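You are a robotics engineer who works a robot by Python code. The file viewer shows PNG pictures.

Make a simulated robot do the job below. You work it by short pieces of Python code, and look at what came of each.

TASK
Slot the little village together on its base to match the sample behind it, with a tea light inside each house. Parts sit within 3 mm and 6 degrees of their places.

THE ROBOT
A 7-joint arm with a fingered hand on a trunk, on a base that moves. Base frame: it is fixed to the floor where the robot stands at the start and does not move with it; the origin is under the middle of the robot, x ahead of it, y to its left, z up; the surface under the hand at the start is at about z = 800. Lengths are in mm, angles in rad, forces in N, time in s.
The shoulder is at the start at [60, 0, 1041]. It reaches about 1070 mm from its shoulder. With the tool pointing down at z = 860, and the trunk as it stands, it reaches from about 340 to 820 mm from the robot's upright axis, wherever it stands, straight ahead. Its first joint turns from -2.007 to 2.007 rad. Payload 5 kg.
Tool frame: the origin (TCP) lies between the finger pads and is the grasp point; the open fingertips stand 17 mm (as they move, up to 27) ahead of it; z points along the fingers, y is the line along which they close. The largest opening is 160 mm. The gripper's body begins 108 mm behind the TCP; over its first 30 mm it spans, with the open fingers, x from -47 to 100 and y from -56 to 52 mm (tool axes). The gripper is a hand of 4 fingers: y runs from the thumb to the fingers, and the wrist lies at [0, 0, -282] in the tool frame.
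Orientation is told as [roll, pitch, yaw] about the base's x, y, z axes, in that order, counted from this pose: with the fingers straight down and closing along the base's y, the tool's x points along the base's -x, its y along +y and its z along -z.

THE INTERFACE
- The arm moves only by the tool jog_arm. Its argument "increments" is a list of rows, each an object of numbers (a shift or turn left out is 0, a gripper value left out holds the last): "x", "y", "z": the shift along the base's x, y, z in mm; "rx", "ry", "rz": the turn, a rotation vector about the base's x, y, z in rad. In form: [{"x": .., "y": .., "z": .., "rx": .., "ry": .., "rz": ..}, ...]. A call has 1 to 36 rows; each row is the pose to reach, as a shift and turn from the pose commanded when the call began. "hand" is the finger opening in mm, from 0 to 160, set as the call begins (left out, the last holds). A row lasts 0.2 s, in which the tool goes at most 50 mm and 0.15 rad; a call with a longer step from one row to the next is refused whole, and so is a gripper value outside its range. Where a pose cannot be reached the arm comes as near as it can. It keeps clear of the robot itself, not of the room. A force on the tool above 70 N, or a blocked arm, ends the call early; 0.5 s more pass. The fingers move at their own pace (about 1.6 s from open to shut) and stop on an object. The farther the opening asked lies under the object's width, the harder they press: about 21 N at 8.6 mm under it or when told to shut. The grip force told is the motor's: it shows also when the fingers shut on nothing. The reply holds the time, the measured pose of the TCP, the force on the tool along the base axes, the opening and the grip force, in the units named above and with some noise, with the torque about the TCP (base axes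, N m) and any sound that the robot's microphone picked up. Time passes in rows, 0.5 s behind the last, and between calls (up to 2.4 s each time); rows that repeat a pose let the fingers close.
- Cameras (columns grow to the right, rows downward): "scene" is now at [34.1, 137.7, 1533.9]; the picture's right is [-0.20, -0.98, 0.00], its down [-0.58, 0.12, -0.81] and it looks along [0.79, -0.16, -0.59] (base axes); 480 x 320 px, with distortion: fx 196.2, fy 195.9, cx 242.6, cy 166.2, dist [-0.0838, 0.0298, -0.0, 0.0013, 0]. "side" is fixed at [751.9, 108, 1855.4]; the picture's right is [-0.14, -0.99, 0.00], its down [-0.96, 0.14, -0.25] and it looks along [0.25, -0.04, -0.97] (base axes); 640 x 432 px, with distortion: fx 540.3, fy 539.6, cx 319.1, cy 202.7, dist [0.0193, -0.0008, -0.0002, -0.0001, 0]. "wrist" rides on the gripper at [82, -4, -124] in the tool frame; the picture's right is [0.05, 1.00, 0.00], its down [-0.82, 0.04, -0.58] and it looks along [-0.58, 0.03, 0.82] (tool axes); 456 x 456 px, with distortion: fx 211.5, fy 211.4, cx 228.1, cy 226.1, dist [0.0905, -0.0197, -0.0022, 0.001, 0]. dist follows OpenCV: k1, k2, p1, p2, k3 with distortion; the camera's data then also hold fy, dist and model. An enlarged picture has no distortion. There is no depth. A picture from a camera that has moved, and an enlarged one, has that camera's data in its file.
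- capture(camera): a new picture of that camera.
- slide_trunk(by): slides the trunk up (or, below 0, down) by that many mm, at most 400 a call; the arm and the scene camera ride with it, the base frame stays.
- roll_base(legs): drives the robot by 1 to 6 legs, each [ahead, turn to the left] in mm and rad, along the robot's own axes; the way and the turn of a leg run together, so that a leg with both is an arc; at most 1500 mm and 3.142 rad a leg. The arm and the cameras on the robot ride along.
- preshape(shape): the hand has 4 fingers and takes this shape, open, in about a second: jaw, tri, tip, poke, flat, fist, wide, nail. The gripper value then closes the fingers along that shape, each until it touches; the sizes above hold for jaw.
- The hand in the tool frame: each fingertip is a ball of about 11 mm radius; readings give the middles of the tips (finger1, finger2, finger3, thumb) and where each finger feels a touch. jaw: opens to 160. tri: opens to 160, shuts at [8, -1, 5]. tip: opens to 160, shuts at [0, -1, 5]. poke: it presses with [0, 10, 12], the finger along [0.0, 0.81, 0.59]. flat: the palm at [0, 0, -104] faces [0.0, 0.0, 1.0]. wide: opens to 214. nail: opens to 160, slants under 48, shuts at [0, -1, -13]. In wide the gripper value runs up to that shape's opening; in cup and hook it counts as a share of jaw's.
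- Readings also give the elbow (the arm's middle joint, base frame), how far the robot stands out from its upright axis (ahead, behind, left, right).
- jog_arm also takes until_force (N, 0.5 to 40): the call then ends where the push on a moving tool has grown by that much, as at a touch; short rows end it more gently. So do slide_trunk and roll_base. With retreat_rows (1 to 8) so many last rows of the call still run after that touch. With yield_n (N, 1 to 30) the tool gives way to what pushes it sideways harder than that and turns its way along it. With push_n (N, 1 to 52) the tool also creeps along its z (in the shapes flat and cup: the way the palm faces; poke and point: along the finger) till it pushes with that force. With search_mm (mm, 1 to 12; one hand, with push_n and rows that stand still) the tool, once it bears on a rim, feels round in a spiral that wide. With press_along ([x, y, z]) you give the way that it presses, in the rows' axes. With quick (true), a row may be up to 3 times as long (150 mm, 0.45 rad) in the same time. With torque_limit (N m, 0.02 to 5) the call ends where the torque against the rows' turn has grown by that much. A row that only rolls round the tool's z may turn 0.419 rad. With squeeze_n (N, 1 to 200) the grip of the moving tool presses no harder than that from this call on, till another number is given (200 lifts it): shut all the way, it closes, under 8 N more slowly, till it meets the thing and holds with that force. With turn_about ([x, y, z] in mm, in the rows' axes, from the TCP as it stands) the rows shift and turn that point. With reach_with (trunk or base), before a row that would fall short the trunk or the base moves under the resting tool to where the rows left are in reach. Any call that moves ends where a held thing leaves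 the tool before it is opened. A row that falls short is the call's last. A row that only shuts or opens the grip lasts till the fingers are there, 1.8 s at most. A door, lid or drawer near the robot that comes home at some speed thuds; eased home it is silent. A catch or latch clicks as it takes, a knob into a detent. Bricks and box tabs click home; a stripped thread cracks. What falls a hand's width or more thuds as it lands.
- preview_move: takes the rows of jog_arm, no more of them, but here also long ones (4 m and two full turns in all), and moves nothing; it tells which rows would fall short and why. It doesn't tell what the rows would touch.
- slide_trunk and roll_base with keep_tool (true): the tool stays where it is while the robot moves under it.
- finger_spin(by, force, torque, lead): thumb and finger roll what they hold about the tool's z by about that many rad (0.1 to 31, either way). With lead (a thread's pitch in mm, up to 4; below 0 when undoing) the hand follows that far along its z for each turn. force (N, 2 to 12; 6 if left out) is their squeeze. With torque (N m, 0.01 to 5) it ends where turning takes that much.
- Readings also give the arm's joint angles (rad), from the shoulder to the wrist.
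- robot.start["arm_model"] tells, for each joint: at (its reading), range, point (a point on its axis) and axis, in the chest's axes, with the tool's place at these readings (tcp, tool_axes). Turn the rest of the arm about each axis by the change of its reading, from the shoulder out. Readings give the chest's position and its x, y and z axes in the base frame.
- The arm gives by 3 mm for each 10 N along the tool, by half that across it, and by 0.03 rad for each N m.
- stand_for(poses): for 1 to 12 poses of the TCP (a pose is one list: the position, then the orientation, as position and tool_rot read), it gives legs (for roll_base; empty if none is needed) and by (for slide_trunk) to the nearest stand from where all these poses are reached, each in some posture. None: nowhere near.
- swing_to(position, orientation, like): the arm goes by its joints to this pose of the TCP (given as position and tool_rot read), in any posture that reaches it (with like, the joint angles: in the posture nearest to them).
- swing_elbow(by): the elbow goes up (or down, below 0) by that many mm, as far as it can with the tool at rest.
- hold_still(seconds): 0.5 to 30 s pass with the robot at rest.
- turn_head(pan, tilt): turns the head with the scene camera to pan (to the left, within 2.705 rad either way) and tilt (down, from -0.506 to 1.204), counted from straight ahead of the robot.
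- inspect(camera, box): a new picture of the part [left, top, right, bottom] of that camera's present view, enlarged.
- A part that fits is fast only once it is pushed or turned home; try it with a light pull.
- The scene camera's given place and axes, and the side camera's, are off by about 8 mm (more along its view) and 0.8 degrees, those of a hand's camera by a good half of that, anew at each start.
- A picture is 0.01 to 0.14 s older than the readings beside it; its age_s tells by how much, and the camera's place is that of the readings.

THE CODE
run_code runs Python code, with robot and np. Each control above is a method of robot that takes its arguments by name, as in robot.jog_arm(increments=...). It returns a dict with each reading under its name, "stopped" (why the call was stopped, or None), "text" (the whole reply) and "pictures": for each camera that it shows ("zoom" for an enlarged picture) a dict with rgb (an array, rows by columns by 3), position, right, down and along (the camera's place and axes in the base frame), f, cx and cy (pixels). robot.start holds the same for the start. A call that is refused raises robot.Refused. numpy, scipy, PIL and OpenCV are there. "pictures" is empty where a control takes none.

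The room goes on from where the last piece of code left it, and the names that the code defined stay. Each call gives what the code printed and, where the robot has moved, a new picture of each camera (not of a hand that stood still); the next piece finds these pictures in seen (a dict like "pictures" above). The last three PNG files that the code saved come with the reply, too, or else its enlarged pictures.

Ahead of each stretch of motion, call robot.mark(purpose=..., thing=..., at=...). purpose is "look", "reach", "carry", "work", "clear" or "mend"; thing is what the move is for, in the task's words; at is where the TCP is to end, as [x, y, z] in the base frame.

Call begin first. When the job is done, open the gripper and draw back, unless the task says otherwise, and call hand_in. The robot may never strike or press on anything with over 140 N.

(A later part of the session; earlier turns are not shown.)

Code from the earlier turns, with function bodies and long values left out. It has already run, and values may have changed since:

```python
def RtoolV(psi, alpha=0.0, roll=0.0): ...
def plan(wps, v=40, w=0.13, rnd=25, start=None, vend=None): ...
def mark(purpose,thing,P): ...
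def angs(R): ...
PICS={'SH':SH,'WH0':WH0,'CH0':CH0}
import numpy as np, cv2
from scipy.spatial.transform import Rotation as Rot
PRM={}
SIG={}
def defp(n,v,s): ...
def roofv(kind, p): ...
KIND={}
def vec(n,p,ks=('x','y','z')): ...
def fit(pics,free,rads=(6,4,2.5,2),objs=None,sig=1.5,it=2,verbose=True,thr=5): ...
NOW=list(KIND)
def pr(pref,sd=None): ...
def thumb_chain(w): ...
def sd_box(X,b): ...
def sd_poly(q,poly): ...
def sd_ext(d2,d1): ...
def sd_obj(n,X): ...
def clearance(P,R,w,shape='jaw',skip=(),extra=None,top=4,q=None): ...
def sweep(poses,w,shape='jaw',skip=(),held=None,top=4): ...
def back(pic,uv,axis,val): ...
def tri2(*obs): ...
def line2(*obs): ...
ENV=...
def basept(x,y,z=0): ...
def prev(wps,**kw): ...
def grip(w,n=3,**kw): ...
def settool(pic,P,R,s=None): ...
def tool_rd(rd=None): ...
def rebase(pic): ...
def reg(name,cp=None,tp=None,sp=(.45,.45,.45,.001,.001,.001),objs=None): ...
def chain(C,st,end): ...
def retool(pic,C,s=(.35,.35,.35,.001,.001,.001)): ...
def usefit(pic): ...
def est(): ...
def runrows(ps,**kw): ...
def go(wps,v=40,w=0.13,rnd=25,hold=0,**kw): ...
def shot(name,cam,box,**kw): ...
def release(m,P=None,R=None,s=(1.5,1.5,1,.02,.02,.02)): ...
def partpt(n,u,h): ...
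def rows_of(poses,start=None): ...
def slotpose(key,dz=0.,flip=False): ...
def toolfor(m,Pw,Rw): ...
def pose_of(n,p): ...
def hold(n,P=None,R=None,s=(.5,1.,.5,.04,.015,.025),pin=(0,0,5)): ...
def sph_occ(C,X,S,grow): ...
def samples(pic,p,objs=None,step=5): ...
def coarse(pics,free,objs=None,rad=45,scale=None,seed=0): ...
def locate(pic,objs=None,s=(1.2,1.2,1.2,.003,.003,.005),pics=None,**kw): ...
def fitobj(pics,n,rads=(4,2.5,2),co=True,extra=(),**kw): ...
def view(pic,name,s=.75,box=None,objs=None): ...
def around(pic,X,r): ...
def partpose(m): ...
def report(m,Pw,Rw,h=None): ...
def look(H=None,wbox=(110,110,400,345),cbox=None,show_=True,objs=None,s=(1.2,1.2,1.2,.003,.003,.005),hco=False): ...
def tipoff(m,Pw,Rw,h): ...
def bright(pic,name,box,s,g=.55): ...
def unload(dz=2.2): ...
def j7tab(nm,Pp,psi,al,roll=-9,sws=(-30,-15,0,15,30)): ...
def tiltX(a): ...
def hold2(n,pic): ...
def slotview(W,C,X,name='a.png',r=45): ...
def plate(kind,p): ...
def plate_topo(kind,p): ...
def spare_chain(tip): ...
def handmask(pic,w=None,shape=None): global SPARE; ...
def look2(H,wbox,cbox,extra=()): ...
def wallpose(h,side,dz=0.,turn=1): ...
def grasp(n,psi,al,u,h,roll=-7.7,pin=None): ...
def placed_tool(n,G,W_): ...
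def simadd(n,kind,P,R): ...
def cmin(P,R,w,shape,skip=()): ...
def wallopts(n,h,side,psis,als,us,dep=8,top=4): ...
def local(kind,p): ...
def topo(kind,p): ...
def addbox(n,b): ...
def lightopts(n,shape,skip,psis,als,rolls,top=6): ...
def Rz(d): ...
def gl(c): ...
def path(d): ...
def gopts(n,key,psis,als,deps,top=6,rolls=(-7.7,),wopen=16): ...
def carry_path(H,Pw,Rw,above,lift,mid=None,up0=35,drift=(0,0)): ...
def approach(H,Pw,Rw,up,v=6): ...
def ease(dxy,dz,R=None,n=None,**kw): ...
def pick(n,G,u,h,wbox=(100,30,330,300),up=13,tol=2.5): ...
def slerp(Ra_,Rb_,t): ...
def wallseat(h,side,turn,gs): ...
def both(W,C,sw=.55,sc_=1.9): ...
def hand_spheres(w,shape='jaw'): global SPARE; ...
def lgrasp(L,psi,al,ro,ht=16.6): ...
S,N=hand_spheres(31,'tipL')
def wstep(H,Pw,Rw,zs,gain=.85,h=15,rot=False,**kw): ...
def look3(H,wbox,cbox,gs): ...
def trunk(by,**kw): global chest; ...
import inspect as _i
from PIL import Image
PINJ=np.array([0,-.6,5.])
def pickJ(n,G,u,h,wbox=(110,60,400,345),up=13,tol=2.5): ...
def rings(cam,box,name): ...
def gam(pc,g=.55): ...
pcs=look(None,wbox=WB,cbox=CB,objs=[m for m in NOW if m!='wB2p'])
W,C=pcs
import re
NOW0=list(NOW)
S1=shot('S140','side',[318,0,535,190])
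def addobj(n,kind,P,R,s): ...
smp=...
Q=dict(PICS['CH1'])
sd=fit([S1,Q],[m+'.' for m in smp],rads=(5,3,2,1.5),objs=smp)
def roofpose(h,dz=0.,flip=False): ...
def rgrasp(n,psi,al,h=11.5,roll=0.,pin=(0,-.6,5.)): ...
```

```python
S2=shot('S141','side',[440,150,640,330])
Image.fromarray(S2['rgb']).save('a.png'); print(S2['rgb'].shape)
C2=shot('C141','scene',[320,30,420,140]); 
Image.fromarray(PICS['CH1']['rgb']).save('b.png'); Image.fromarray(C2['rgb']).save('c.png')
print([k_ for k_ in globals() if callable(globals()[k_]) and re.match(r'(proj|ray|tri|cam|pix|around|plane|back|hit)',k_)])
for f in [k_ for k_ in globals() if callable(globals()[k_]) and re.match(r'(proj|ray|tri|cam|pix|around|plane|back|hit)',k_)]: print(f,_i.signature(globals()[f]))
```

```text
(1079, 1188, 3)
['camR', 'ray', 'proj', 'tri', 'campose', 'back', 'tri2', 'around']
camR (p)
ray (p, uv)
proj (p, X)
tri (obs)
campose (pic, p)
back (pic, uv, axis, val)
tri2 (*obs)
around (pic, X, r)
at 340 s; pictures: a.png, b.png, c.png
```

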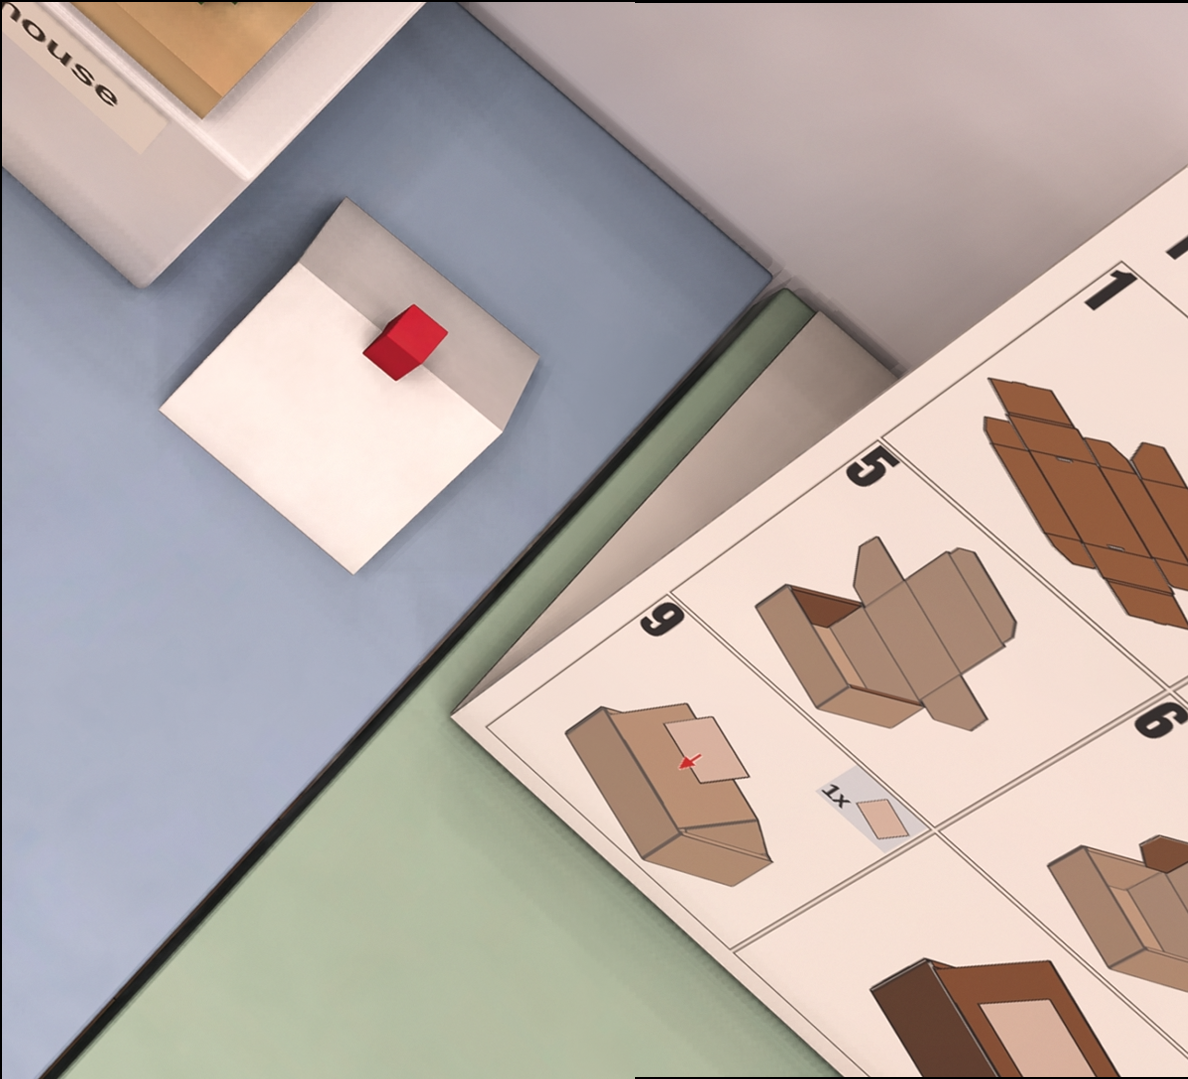

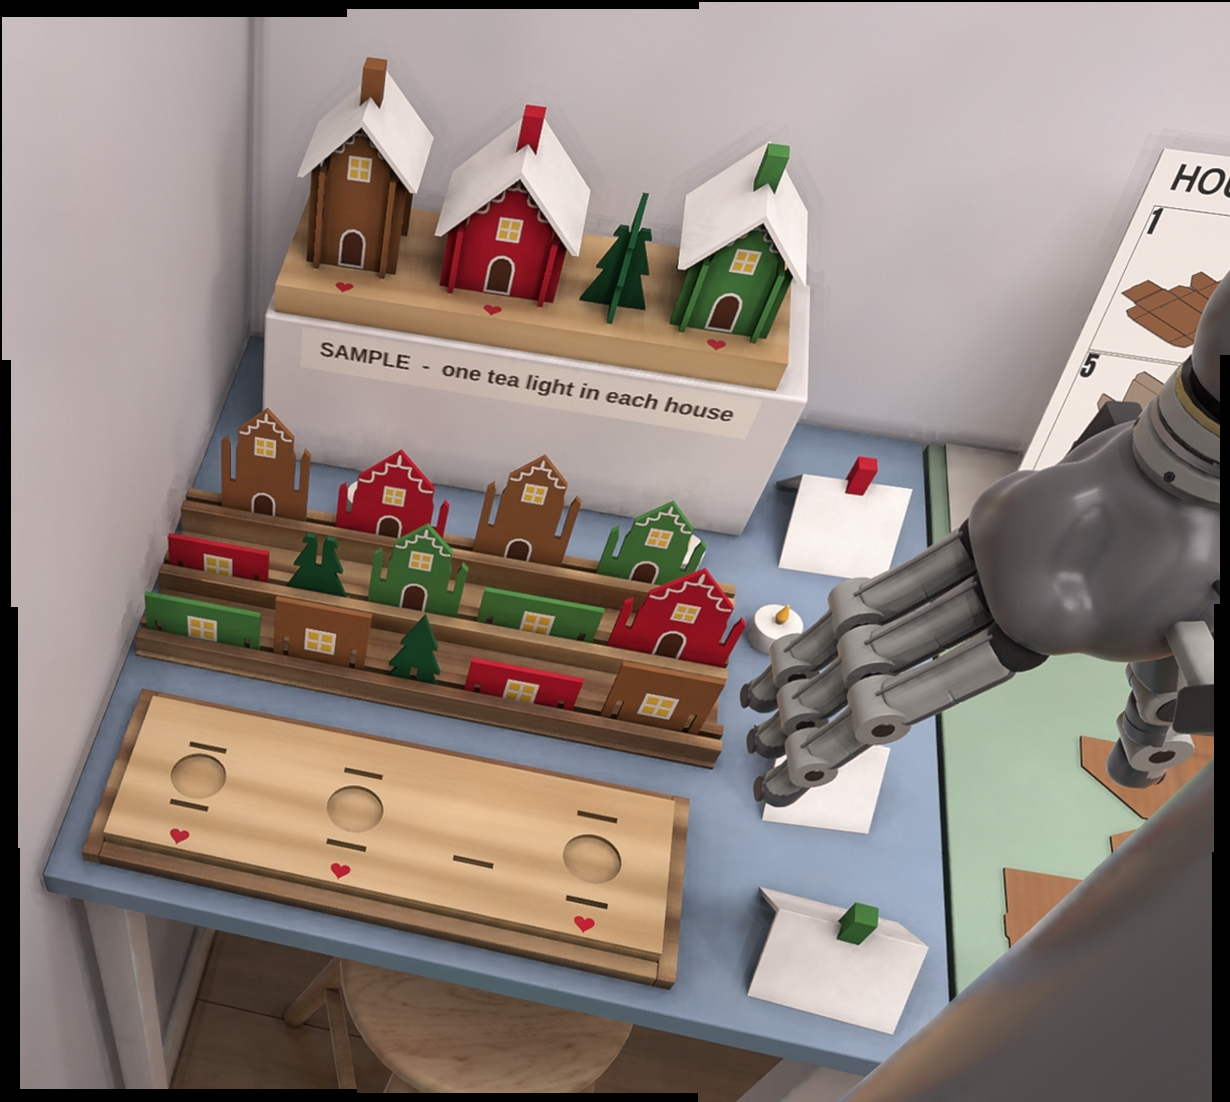

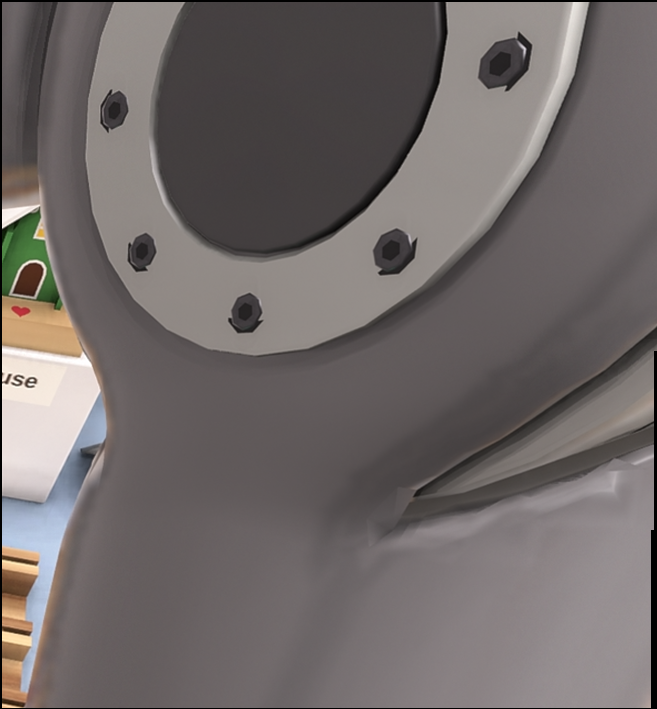

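```python
c0=back(S2,(452,715),2,799.5); print('poster foot',c0,'stand corner',back(S2,(820,313),2,800))
c1=tri2((S2,(1122,262)),(PICS['CH1'],(1153,207))); print('frame top-left',c1)
print('top corner',back(PICS['CH1'],(1165,150),1,c0[1]))
ENV['poster']=(735,925,50,c0[1]+2,790,1090); ENV['backwall']=(921,1000,-500,1300,0,2500)
def prevpose(P,R):
    r=robot.preview_move(increments=rows_of([(P,R)],est())); return r['text'].split('\nfingertips')[0]
P,R=est()
for psi,al,roll in((-90,0,-4),(-90,-8,-4),(-90,-8,-10),(-270,0,-4),(-270,0,4),(-270,0,10)):
    G=rgrasp('rR',psi,al,11,roll)
    print(psi,al,roll,clearance(*G,34,'jaw',skip=('rR',),top=3))
    for dz in(0,60):
        wps=[(np.array([500,800,1000.]),slerp(R,G[1],.5)),(G[0]+[0,0,dz],G[1])]
        ps=plan(wps,v=45,w=.15,rnd=10,start=(P,R)); r=robot.preview_move(increments=rows_of(ps,(P,R))[:36]); print('    ',dz,len(ps),r['text'].split('\nfingertips')[0][:300])
```

```text
poster foot [724.21 499.84 799.5 ] stand corner [915.25 500.21 800.  ]
frame top-left (array([ 857.93,  491.56, 1036.65]), array([0.36, 0.36]))
top corner [ 874.11  499.84 1063.26]
-90 0 -4 [(-8.7, 'sG', 'cam'), (24.7, 'ped', 'f+30.j1'), (26.6, 'poster', 'box')]
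     0 16 every row is in reach
     60 16 every row is in reach
-90 -8 -4 [(4.2, 'poster', 'box'), (11.5, 'sG', 'cam'), (27.7, 'ped', 'f+30.j2')]
     0 16 every row is in reach
     60 16 every row is in reach
-90 -8 -10 [(3.8, 'poster', 'box'), (16.9, 'sG', 'cam'), (28.4, 'ped', 'f+30.j2')]
     0 16 every row is in reach
     60 16 every row is in reach
-270 0 -4 [(-14.6, 'poster', 'cam'), (30.3, 'ped', 'f-30.2'), (31.7, 'sG', 'box')]
     0 16 would fall short: row 16 (row 16: the arm is stretched; short by 12.0 mm and 0.017 rad; no clear posture reaches the last pose from here; it does with the base 100.0 mm ahead and 0.0 to the left; it does with the tool turned by [-0.209, -0.157, 0.0] rad about the base axes; with reach_with the robot
     60 16 would fall short: row 15, 16 (row 15: the arm is stretched; short by 13.0 mm and 0.035 rad; no clear posture reaches the last pose from here; it does with the base 100.0 mm ahead and 0.0 to the left; it does with the tool turned by [-0.401, -0.332, 0.0] rad about the base axes; with reach_with the r
-270 0 4 [(-15.4, 'poster', 'cam'), (30.3, 'ped', 'f-30.2'), (32.8, 'sG', 'box')]
     0 16 every row is in reach
     60 16 every row is in reach
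-270 0 10 [(-16.0, 'poster', 'cam'), (30.2, 'ped', 'f-30.2'), (37.1, 'sG', 'box')]
     0 16 every row is in reach
     60 16 every row is in reach
at 340 s; pictures: scene, wrist, side
```

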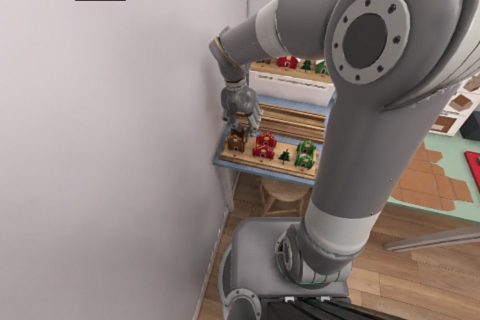

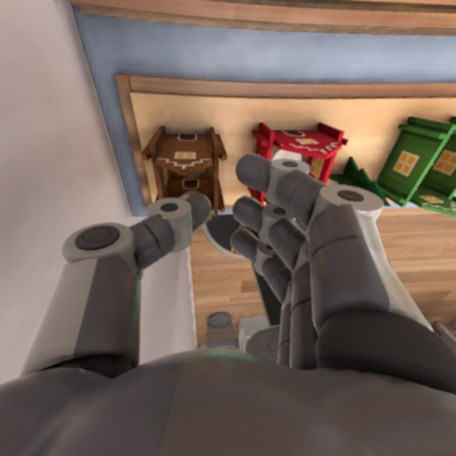

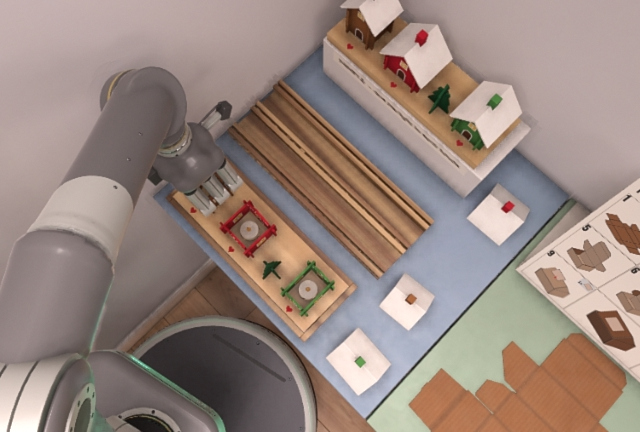

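```python
ENV.pop('poster')
for i,z in enumerate(range(800,1070,20)): ENV['po%d'%i]=(724+(z-800)*.570-1,925,50,501,z-10,z+20)
ENV['sG']=(778,872,703,776,950,1000)
for i,z in enumerate(range(994,1042,6)):
    hw=min(42.5,1040-z+1); ENV['sGr%d'%i]=(778.5,870,739.4-hw,739.4+hw,z,z+6)
ENV['sGc']=(816,832,732,747,1030,1058)
def merge(c):
    o=[];seen_=set()
    for x in c:
        k_=re.sub(r'\d+$','',x[1]) if x[1].startswith(('po','sGr')) else x[1]
        if k_ not in seen_: seen_.add(k_); o.append(x)
    return o[:4]
for psi,al,roll in((-90,0,-4),(-90,-5,-4),(-90,-8,-4),(-90,-10,-4),(-90,-8,-7),(-270,0,3),(-270,-5,3),(0,15,-8),(0,20,-10)):
    G=rgrasp('rR',psi,al,12,roll)
    print(psi,al,roll,merge(clearance(*G,30,'jaw',skip=('rR',),top=30)),'| up25',merge(clearance(G[0]+[0,0,25],G[1],30,'jaw',skip=('rR',),top=30))[:2])
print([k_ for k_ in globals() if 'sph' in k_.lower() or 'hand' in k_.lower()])
```

```text
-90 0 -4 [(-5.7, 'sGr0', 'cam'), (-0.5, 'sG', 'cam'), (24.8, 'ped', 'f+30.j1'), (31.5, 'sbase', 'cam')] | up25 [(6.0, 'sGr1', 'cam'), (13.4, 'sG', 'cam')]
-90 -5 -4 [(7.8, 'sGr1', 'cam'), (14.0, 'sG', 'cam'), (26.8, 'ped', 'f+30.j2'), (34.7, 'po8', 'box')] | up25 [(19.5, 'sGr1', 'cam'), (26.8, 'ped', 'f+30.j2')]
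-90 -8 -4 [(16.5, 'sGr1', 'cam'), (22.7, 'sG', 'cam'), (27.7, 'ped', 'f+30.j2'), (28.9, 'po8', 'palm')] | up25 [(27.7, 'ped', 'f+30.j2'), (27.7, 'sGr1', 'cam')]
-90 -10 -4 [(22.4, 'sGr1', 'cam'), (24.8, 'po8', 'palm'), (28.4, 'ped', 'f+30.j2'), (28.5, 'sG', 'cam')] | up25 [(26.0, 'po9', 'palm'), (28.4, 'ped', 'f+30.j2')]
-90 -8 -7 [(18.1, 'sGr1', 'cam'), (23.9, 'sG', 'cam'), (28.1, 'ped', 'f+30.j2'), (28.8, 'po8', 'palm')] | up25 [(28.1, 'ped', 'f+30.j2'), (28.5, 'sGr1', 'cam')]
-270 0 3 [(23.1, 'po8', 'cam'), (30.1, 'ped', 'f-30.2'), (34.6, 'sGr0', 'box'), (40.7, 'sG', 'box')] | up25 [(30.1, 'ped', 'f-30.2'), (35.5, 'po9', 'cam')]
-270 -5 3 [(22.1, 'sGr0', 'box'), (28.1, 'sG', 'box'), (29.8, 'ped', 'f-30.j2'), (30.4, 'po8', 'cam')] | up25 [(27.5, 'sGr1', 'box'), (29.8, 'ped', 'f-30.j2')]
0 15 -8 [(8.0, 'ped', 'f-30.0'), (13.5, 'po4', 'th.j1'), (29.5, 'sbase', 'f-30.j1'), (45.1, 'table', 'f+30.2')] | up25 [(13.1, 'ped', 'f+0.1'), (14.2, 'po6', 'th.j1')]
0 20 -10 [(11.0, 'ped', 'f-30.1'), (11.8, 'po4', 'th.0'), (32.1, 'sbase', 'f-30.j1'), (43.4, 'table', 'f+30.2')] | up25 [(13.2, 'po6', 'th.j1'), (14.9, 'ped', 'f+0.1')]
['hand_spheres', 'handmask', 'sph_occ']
at 340 s; pictures: none, as the robot has not moved
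```

```python
n='rB'; hR=12.
G=rgrasp(n,-90,0,hR,-4); Pg,Rg=G
P,R=est()
wps=[(P+[6,-14,24],R),(np.array([490,860,975.]),slerp(R,Rg,.4)),(np.array([526,660,935.]),slerp(R,Rg,.93)),(Pg+[0,0,48],Rg),(Pg+[0,0,32],Rg)]
ps=plan(wps,v=45,w=.14,rnd=15,start=(P,R)); print(len(ps)); print(sweep(ps,32,'jaw',top=5))
prev(wps,w=.14,v=45)
T=placed_tool(n,G,roofpose('B',0,True)); print(T[0],angs(T[1]),clearance(*T,28,'jaw',skip=(n,),top=3))
```

```text
16
[(18.7, 'gB2p', 'th.2', 0), (19.4, 'rB', 'th.2', 15), (24.9, 'gB1p', 'th.2', 0), (37.6, 'wall', 'wrist', 0), (46.3, 'gR1p', 'f+0.2', 2)]
every row is in reach
[ 406.57 1026.55  945.25] [ 0.17  0.01 -3.97] [(18.9, 'gB1p', 'f+30.2'), (19.0, 'gB2p', 'f-30.2'), (23.5, 'wall', 'f-30.j1')]
at 340 s; pictures: scene, wrist, side
```

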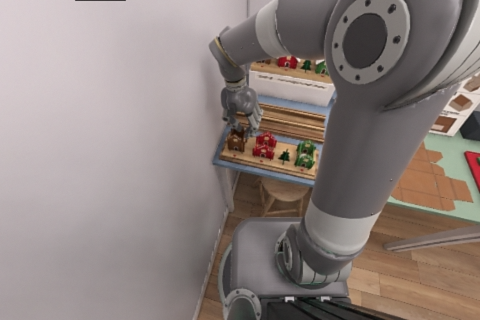

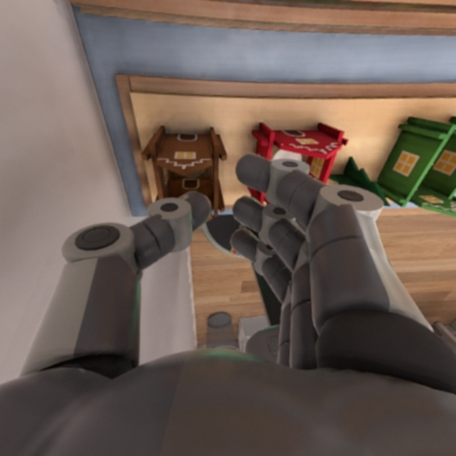

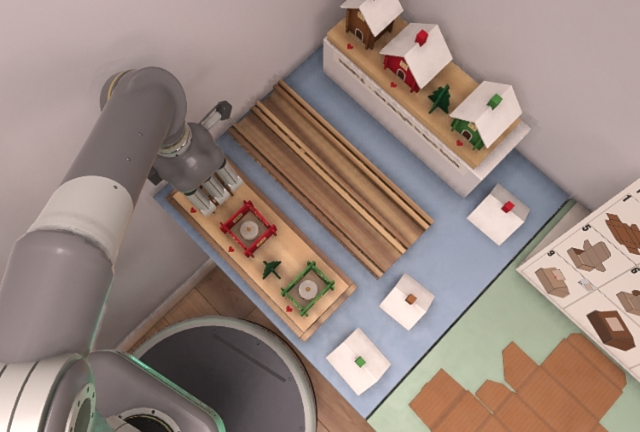

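```python
mark('reach','brown roof',Pg)
r=go(wps,v=45,w=.14,rnd=15,hand=32)
WB=(50,30,400,345)
pcs=look(None,wbox=WB,cbox=(295,105,375,190),objs=[m for m in NOW if m not in('rB','rG','rR')]); W,C=pcs
print({k_:SIG[k_] for k_ in SIG if k_.startswith('rB.') or k_.startswith('r.')})
both(W,C,.42,1.7)
S=shot('S142','side',[165,150,345,335]); view(S,'b.png',.85)
```

```text
t 343.9 V [531.13 603.37 889.8 ] ang [-84.45   0.11  -4.07] F(V) [-0.2 -0.1 -0.2] T(V) [ 0.01  0.02 -0.01] w 30.3 grip 0.1 stop None
   q [0.775, 0.361, 0.283, 1.908, -0.358, 0.96, -0.555] elbow [ 188.  666. 1389.] chest z 1038.9
   fingertips: [[29.5, 25.9, 6.9], [-0.5, 26.2, 7.1], [-29.9, 26.0, 6.5], [0.0, -27.9, 3.9]] | joints allow a turn about the tool's z of: [5.585, -2.793]
   read-aim [ 3.02 -4.03 -0.17] [-0.11 -0.03 -0.07]
Traceback (most recent call last):
  File "code240", line 4, in <module>
    pcs=look(None,wbox=WB,cbox=(295,105,375,190),objs=[m for m in NOW if m not in('rB','rG','rR')]); W,C=pcs
  File "code54", line 6, in look
    locate(W,objs=objs,s=s); usefit(W)
    ~~~~~~^^^^^^^^^^^^^^^^^
ValueError: need at least one array to concatenate
at 344 s; pictures: scene, wrist, side, 3280_zoom.png, 3281_zoom.png, 3282_zoom.png
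```

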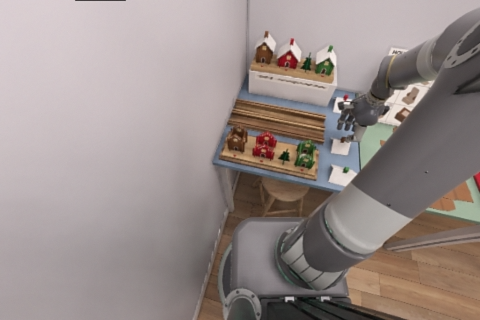

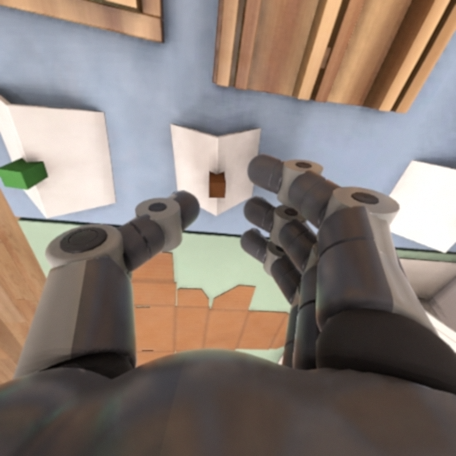

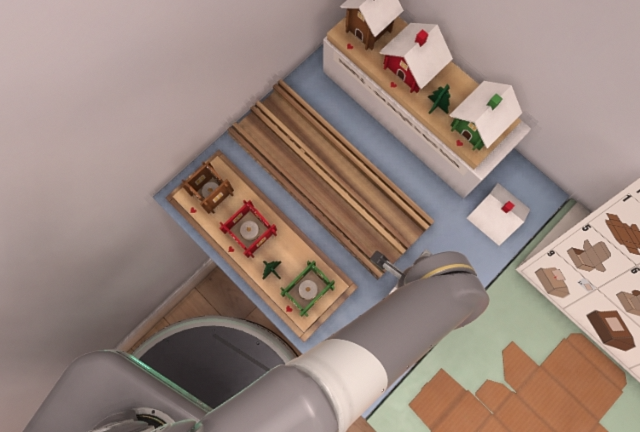

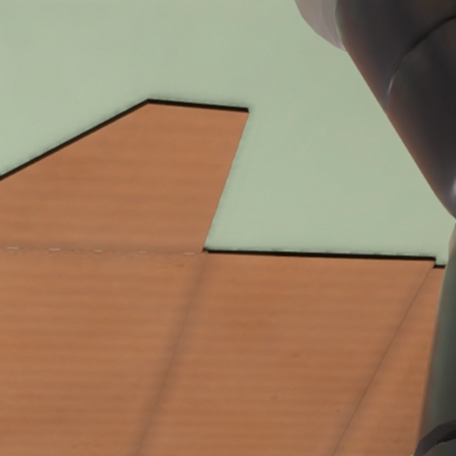

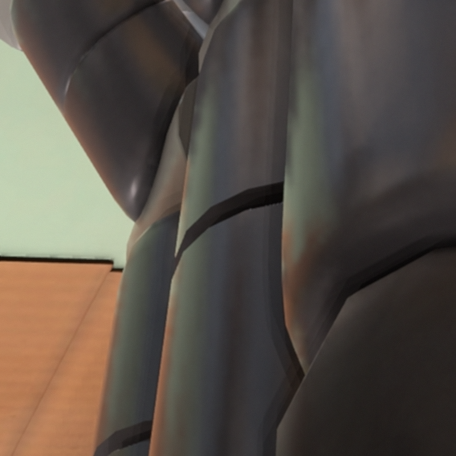

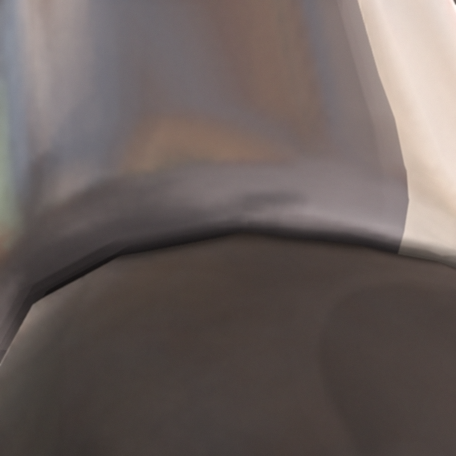

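```python
WB=(0,0,456,265)
pcs=look(None,wbox=WB,cbox=(295,105,375,190),s=(2,2,2,.003,.003,.005)); W,C=pcs
print({k_:SIG[k_] for k_ in SIG if k_.startswith('rB.') or k_.startswith('r.')})
view(W,'a.png',.55); view(C,'c.png',1.6)
S=shot('S142','side',[165,150,345,335]); view(S,'b.png',.85)
```

```text
fit: W139 n=304 med=0.33
tp343.9. x=-0.68(0.05) y=0.19(0.06) z=-1.42(0.06) rx=0.13(0.05) ry=0.05(0.02) rz=0.59(0.01)
score 0.81 tool [531.55 603.74 889.84] [-84.27  -0.    -3.99]
fit: C139 n=441 med=0.16
{'r.t': 0.5, 'r.cx': 1, 'r.cy': 1, 'rB.L': 1, 'rB.a': 1, 'rB.sl': 0.1, 'rB.ch': 2, 'rB.x': 8, 'rB.y': 8, 'rB.z': 8, 'rB.rx': 0.003, 'rB.ry': 0.003, 'rB.rz': 0.03}
at 344 s; pictures: a.png, c.png, b.png
```

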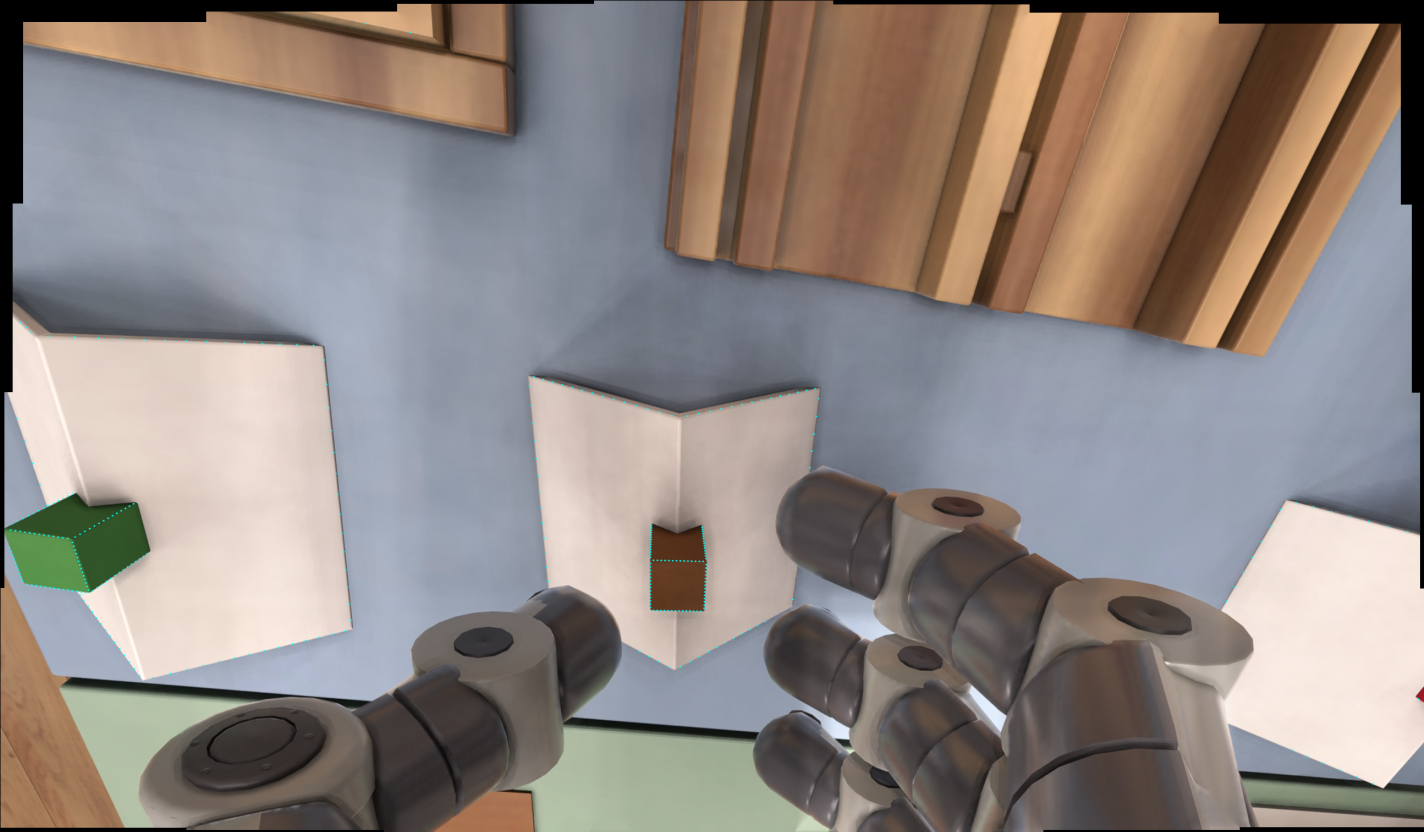

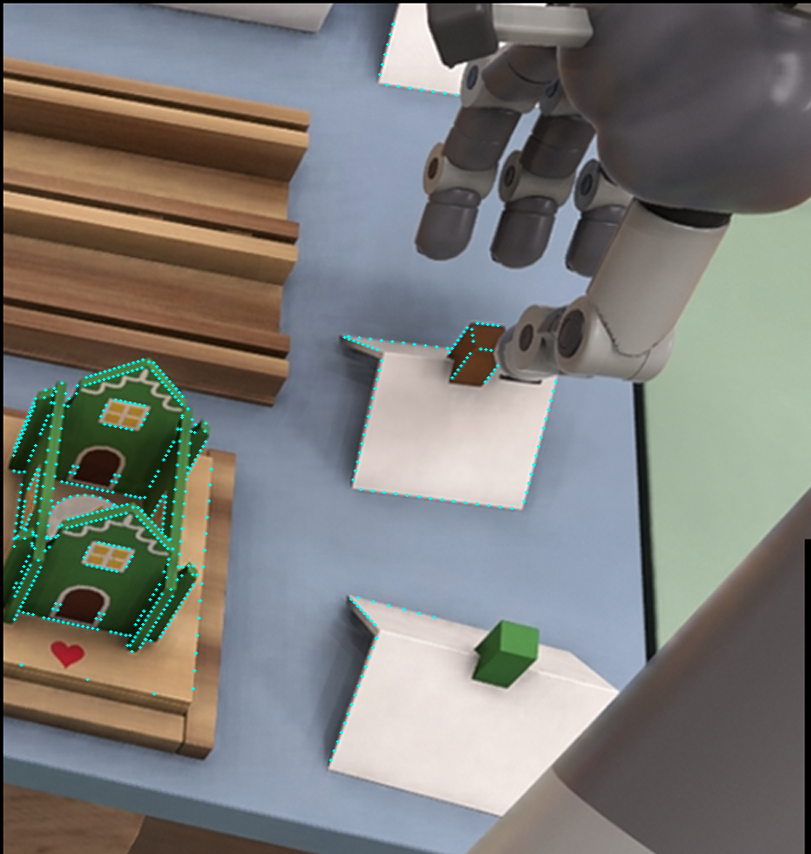

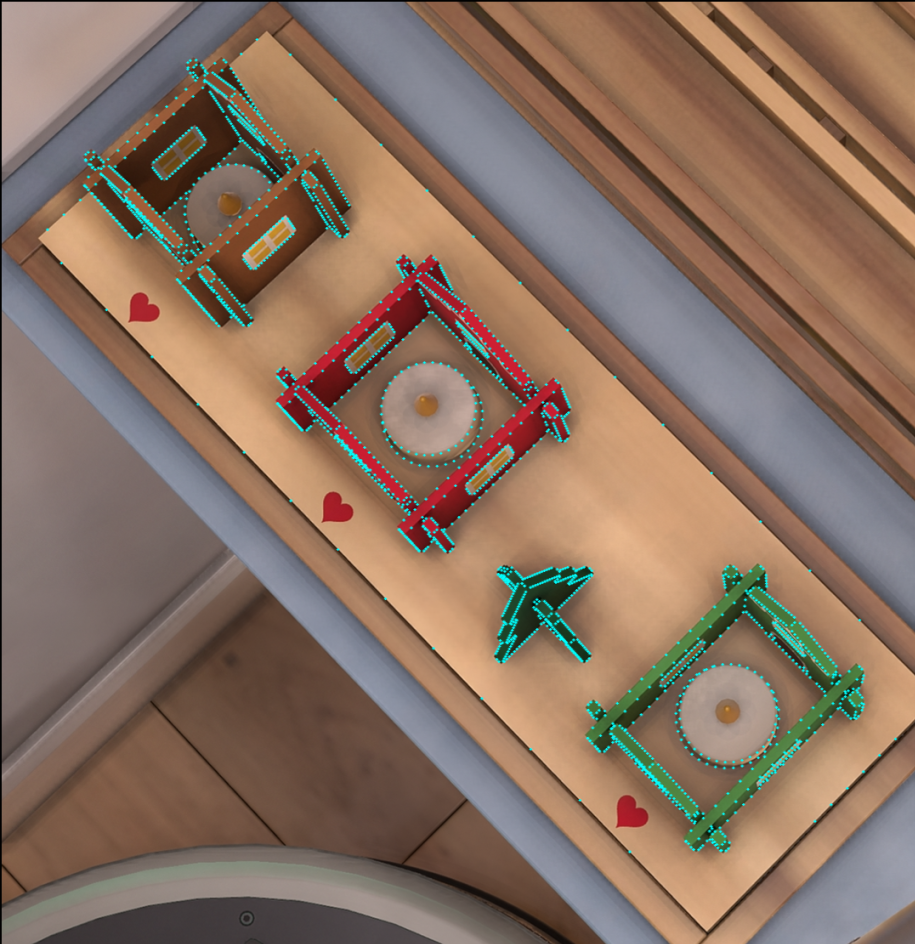

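```python
def pickR(n,G,h,up=15,tol=3.2,sq=8,wbox=(0,0,456,265)):
    Pg,Rg=G
    r=go([(Pg+[0,0,up],Rg),(Pg,Rg)],v=12,rnd=4)
    pcs=look(None,wbox=wbox); P,R=est(); e=P+R@PINJ-(vec(n,PRM)+[0,0,h]); print('pinch error',e)
    assert np.abs(e).max()<tol and not r['stopped'] and np.linalg.norm(r['ft_force'])<3
    r=runrows([(P-e*[.8,.8,.7],R)]*4,hand=0,squeeze_n=sq)
    pcs=look(None,wbox=wbox,objs=[m for m in NOW if m!=n] if len([m for m in NOW if m in('rB','rR','rG')])>1 else None)
    H=hold(n,s=(1.,1.,1.,.03,.02,.03)); pcs[0]['objs']=list(NOW); fitobj([pcs[0]],H); view(pcs[0],'a.png',0.5); P,R=est(); print(P-Pg, partpose(H)[0]-vec(n,PRM))
    return H
G=rgrasp(n,-90,0,hR,-4); Pg,Rg=G; P,R=est()
H=pickR(n,(Pg+(P-Pg)*[.15,.15,0]+[0,0,.5],Rg),hR)
```

```text
t 345.1 V [530.53 607.42 858.3 ] ang [-84.45   0.11  -4.07] F(V) [0.08 0.44 0.5 ] T(V) [0.   0.02 0.  ] w 30.3 grip 0.2 stop None
   q [0.761, 0.403, 0.271, 1.943, -0.349, 0.869, -0.508] elbow [ 202.  665. 1382.] chest z 1038.9
   fingertips: [[29.5, 25.9, 6.9], [-0.5, 26.2, 7.1], [-29.9, 26.0, 6.5], [0.0, -27.9, 3.9]] | joints allow a turn about the tool's z of: [5.585, -2.967]
   read-aim [ 1.16 -0.31 -0.44] [-0.1  -0.04 -0.18]
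fit: W140 n=202 med=0.35
tp345.1. x=-1.15(0.03) y=-0.19(0.05) z=-2.01(0.06) rx=0.10(0.07) ry=0.07(0.02) rz=0.53(0.02)
score 0.87 tool [529.12 606.42 857.67] [-84.37   0.03  -3.98]
pinch error [-0.13 -0.93 -0.09]
t 347.1 V [530.42 609.12 857.3 ] ang [-84.45   0.11  -4.13] F(V) [-0.34 -0.12  0.7 ] T(V) [-0.   -0.02 -0.01] w 5.3 grip 7.8 stop None
   q [0.759, 0.401, 0.272, 1.946, -0.349, 0.866, -0.506] elbow [ 202.  665. 1382.] chest z 1038.9
   mean force: [-0.11, -0.19, 0.26] | fingertips: [[30.0, 6.8, 4.5], [-0.3, 16.6, 7.4], [-30.1, 6.9, 5.0], [0.0, -16.1, 4.2]] | touch: [-, [-0.1, 8.2, 5.5], -, [0.3, -6.2, 4.2]] | joints allow a turn about the tool's z of: [5.585, -2.967]
   read-aim [ 1.4   1.   -0.32] [-0.09 -0.14 -0.04]
fit: W141 n=88 med=0.16
tp347.1. x=-1.53(0.11) y=-0.25(0.07) z=-2.07(0.08) rx=0.13(0.09) ry=-0.04(0.03) rz=0.53(0.02)
score 0.91 tool [528.84 607.1  857.67] [-84.36   0.01  -4.09]
fit: W141 n=68 med=0.21
score 0.79 rBh. x=0.24(0.13) y=1.64(0.12) z=-0.88(0.22) rx=0.56(0.14) ry=-0.13(0.17) rz=0.02(0.09)
[-0.75  0.29 -0.58] [1.43 0.35 1.  ]
at 347 s; pictures: scene, wrist, side, a.png
```

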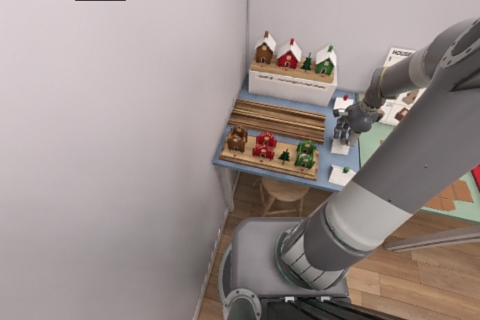

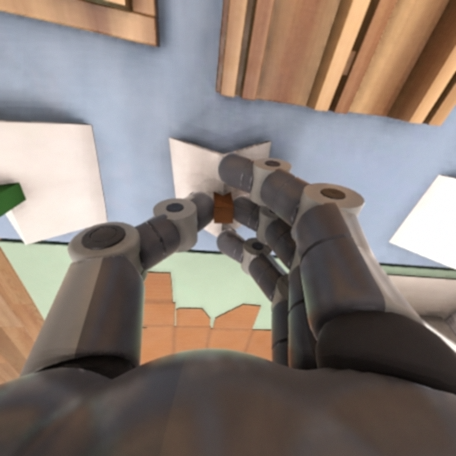

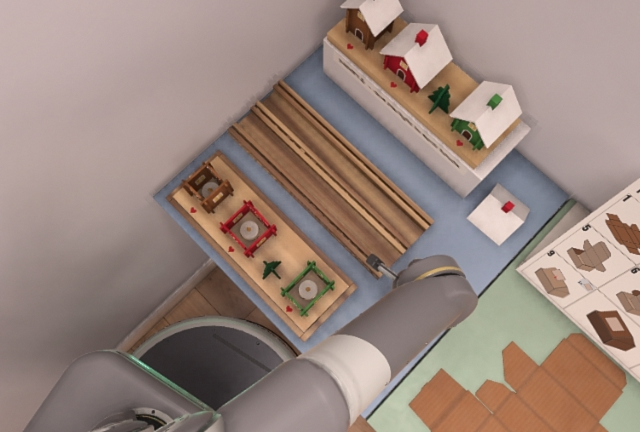

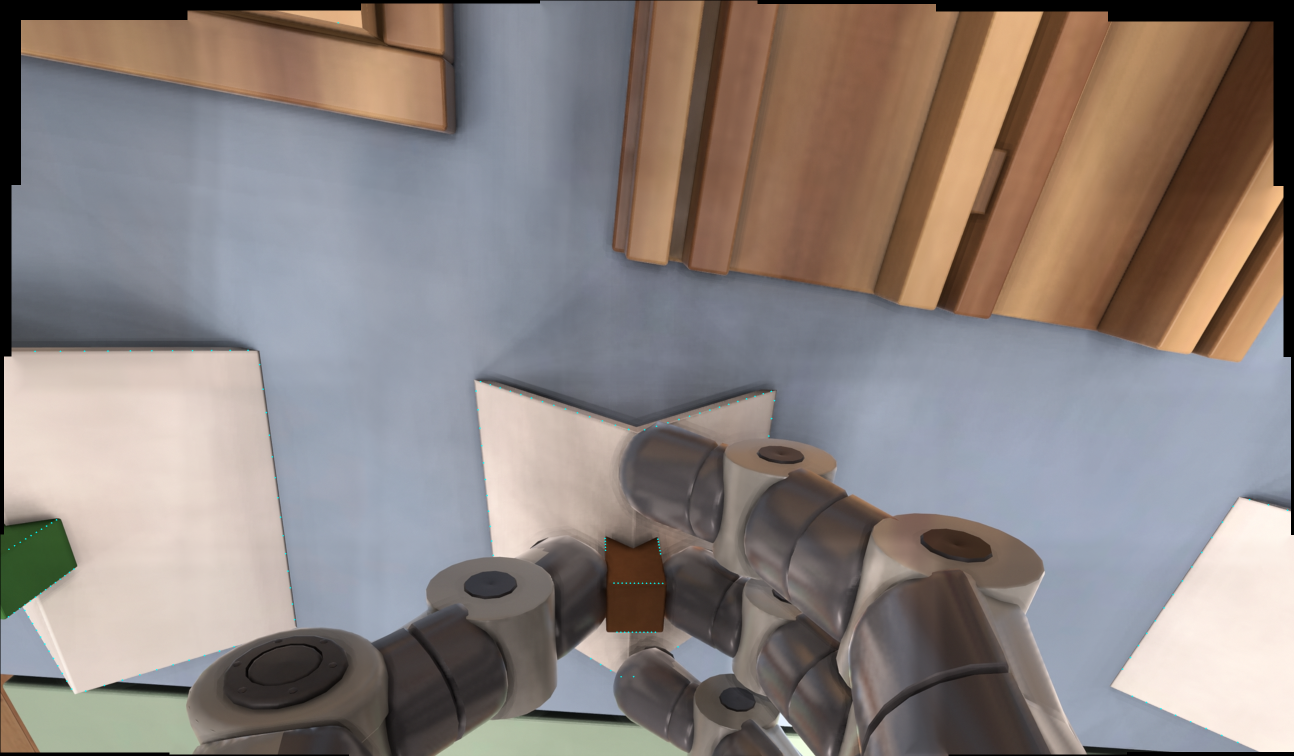

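```python
def roofseat(h,gs,flip=True):
    Pw,Rw=roofpose(h,.35,flip); pk=PRM['g'+h+'.pk']; a,b=[partpt(g,0,pk) for g in gs]
    print('gable peaks vs place',(a+b)/2-Pw); return Pw,Rw
gs=('gB1p','gB2p'); Pw,Rw=roofseat('B',gs); print(Pw)
P,R=est()
Pt,Rt=toolfor(H,Pw+[0,0,20],Rw); print(Pt,angs(Rt))
wps=[(P+[0,0,45],R),(np.r_[P[0]+2,P[1]+110,975],slerp(R,Rt,.3)),(np.r_[Pt[0]+75,Pt[1]-75,1015],slerp(R,Rt,.92)),(Pt+[14,-12,44],Rt),(Pt+[0,0,22],Rt),(Pt,Rt)]
ps=[(P+[0,0,4],R)]+plan(wps,v=36,w=.12,rnd=14,start=(P+[0,0,4],R))
print(len(ps)); print(sweep(ps[2:],12,'jaw',skip=(),held=H,top=6))
prev(wps+[(Pt-[0,0,22],Rt)])
```

```text
gable peaks vs place [-0.02  0.1  -4.27]
[ 406.57 1026.29  928.57]
[ 407.02 1024.51  964.51] [ 0.15 -0.11 -4.62]
20
[(16.5, 'gB1p', 'extra', 17), (16.7, 'gB2p', 'extra', 17), (18.9, 'wB1p', 'extra', 17), (19.1, 'wB2p', 'extra', 17), (31.2, 'gG2p', 'extra', 5), (31.3, 'wall', 'f-30.0', 16)]
every row is in reach
at 347 s; pictures: scene, wrist, side
```

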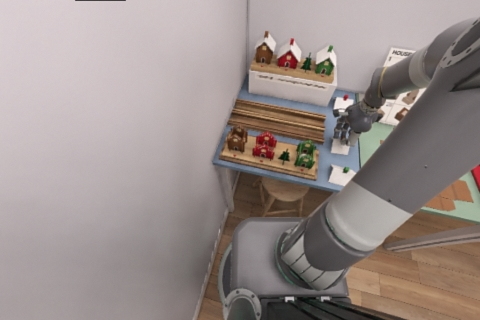

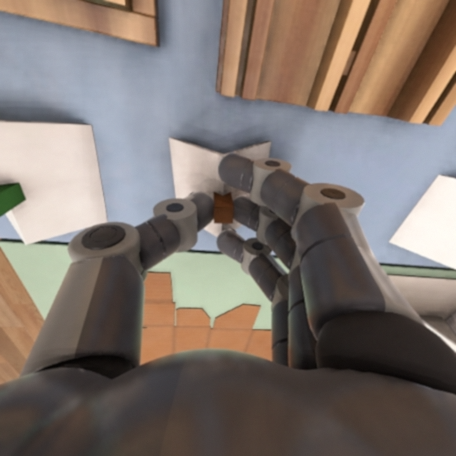

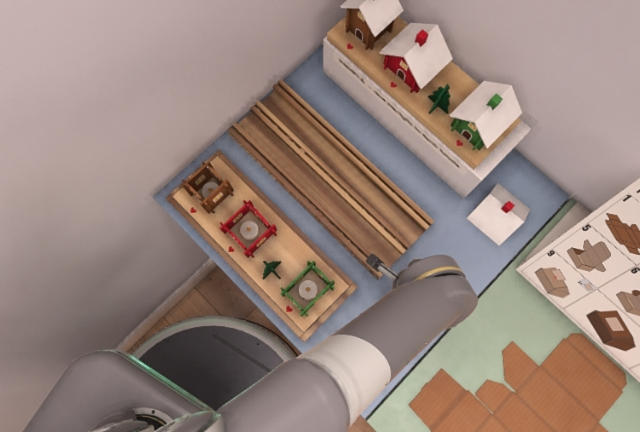

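```python
mark('carry','brown roof',toolfor(H,Pw,Rw)[0])
r=runrows(ps)
for k_ in ('x','y','z','rx','ry','rz'): SIG[H+'.'+k_]=dict(x=1,y=1.5,z=1,rx=.05,ry=.04,rz=.03)[k_]
WB=(20,20,400,290); CB=(205,95,290,168)
W,C=look2(H,WB,CB); report(H,Pw,Rw,0); both(W,C,.42,1.7)
```

```text
t 351.6 V [ 406.53 1027.28  965.7 ] ang [ 0.    0.06 -4.58] F(V) [-0.5 -0.  -0.2] T(V) [0.02 0.03 0.07] w 5.2 grip 8.2 stop None
   q [0.347, 0.201, 0.787, 1.97, -0.408, 1.15, -1.162] elbow [ 143.  764. 1415.] chest z 1039.0
   fingertips: [[30.0, 6.8, 4.5], [-0.3, 16.6, 7.4], [-30.1, 6.9, 5.0], [0.0, -16.1, 4.2]] | touch: [-, [0.2, 7.3, 5.5], -, [-0.5, -5.6, 3.9]] | joints allow a turn about the tool's z of: [4.189, -2.269]
   read-aim [-0.02  2.35  0.63] [-0.02 -0.13 -0.19]
fit: W142 n=1123 med=0.37
tp351.6. x=-3.64(0.06) y=3.68(0.06) z=-1.72(0.09) rx=0.08(0.03) ry=-0.04(0.03) rz=0.53(0.01)
score 0.65 tool [ 404.92 1028.45  964.86] [ 0.15  0.05 -4.65]
fit: C142 n=640 med=0.21
fit: W142 n=56 med=0.19 C142 n=65 med=0.30
score 0.00 rBh. x=-0.11(0.13) y=1.90(0.10) z=-0.60(0.22) rx=3.30(0.15) ry=0.28(0.24) rz=0.53(0.15)
fit: W142 n=1161 med=0.36 C142 n=691 med=0.22
rBh. x=-0.09(0.13) y=1.93(0.10) z=-0.62(0.21) rx=3.23(0.16) ry=0.08(0.18) rz=0.34(0.12)
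offset at h=0.0 (part axes: across, along, up) [ 1.79 -3.71 20.15] angles (in-plane, tilt, yaw) [ 2.64 -0.09 -0.3 ]
at 352 s; pictures: scene, wrist, side, a.png
```

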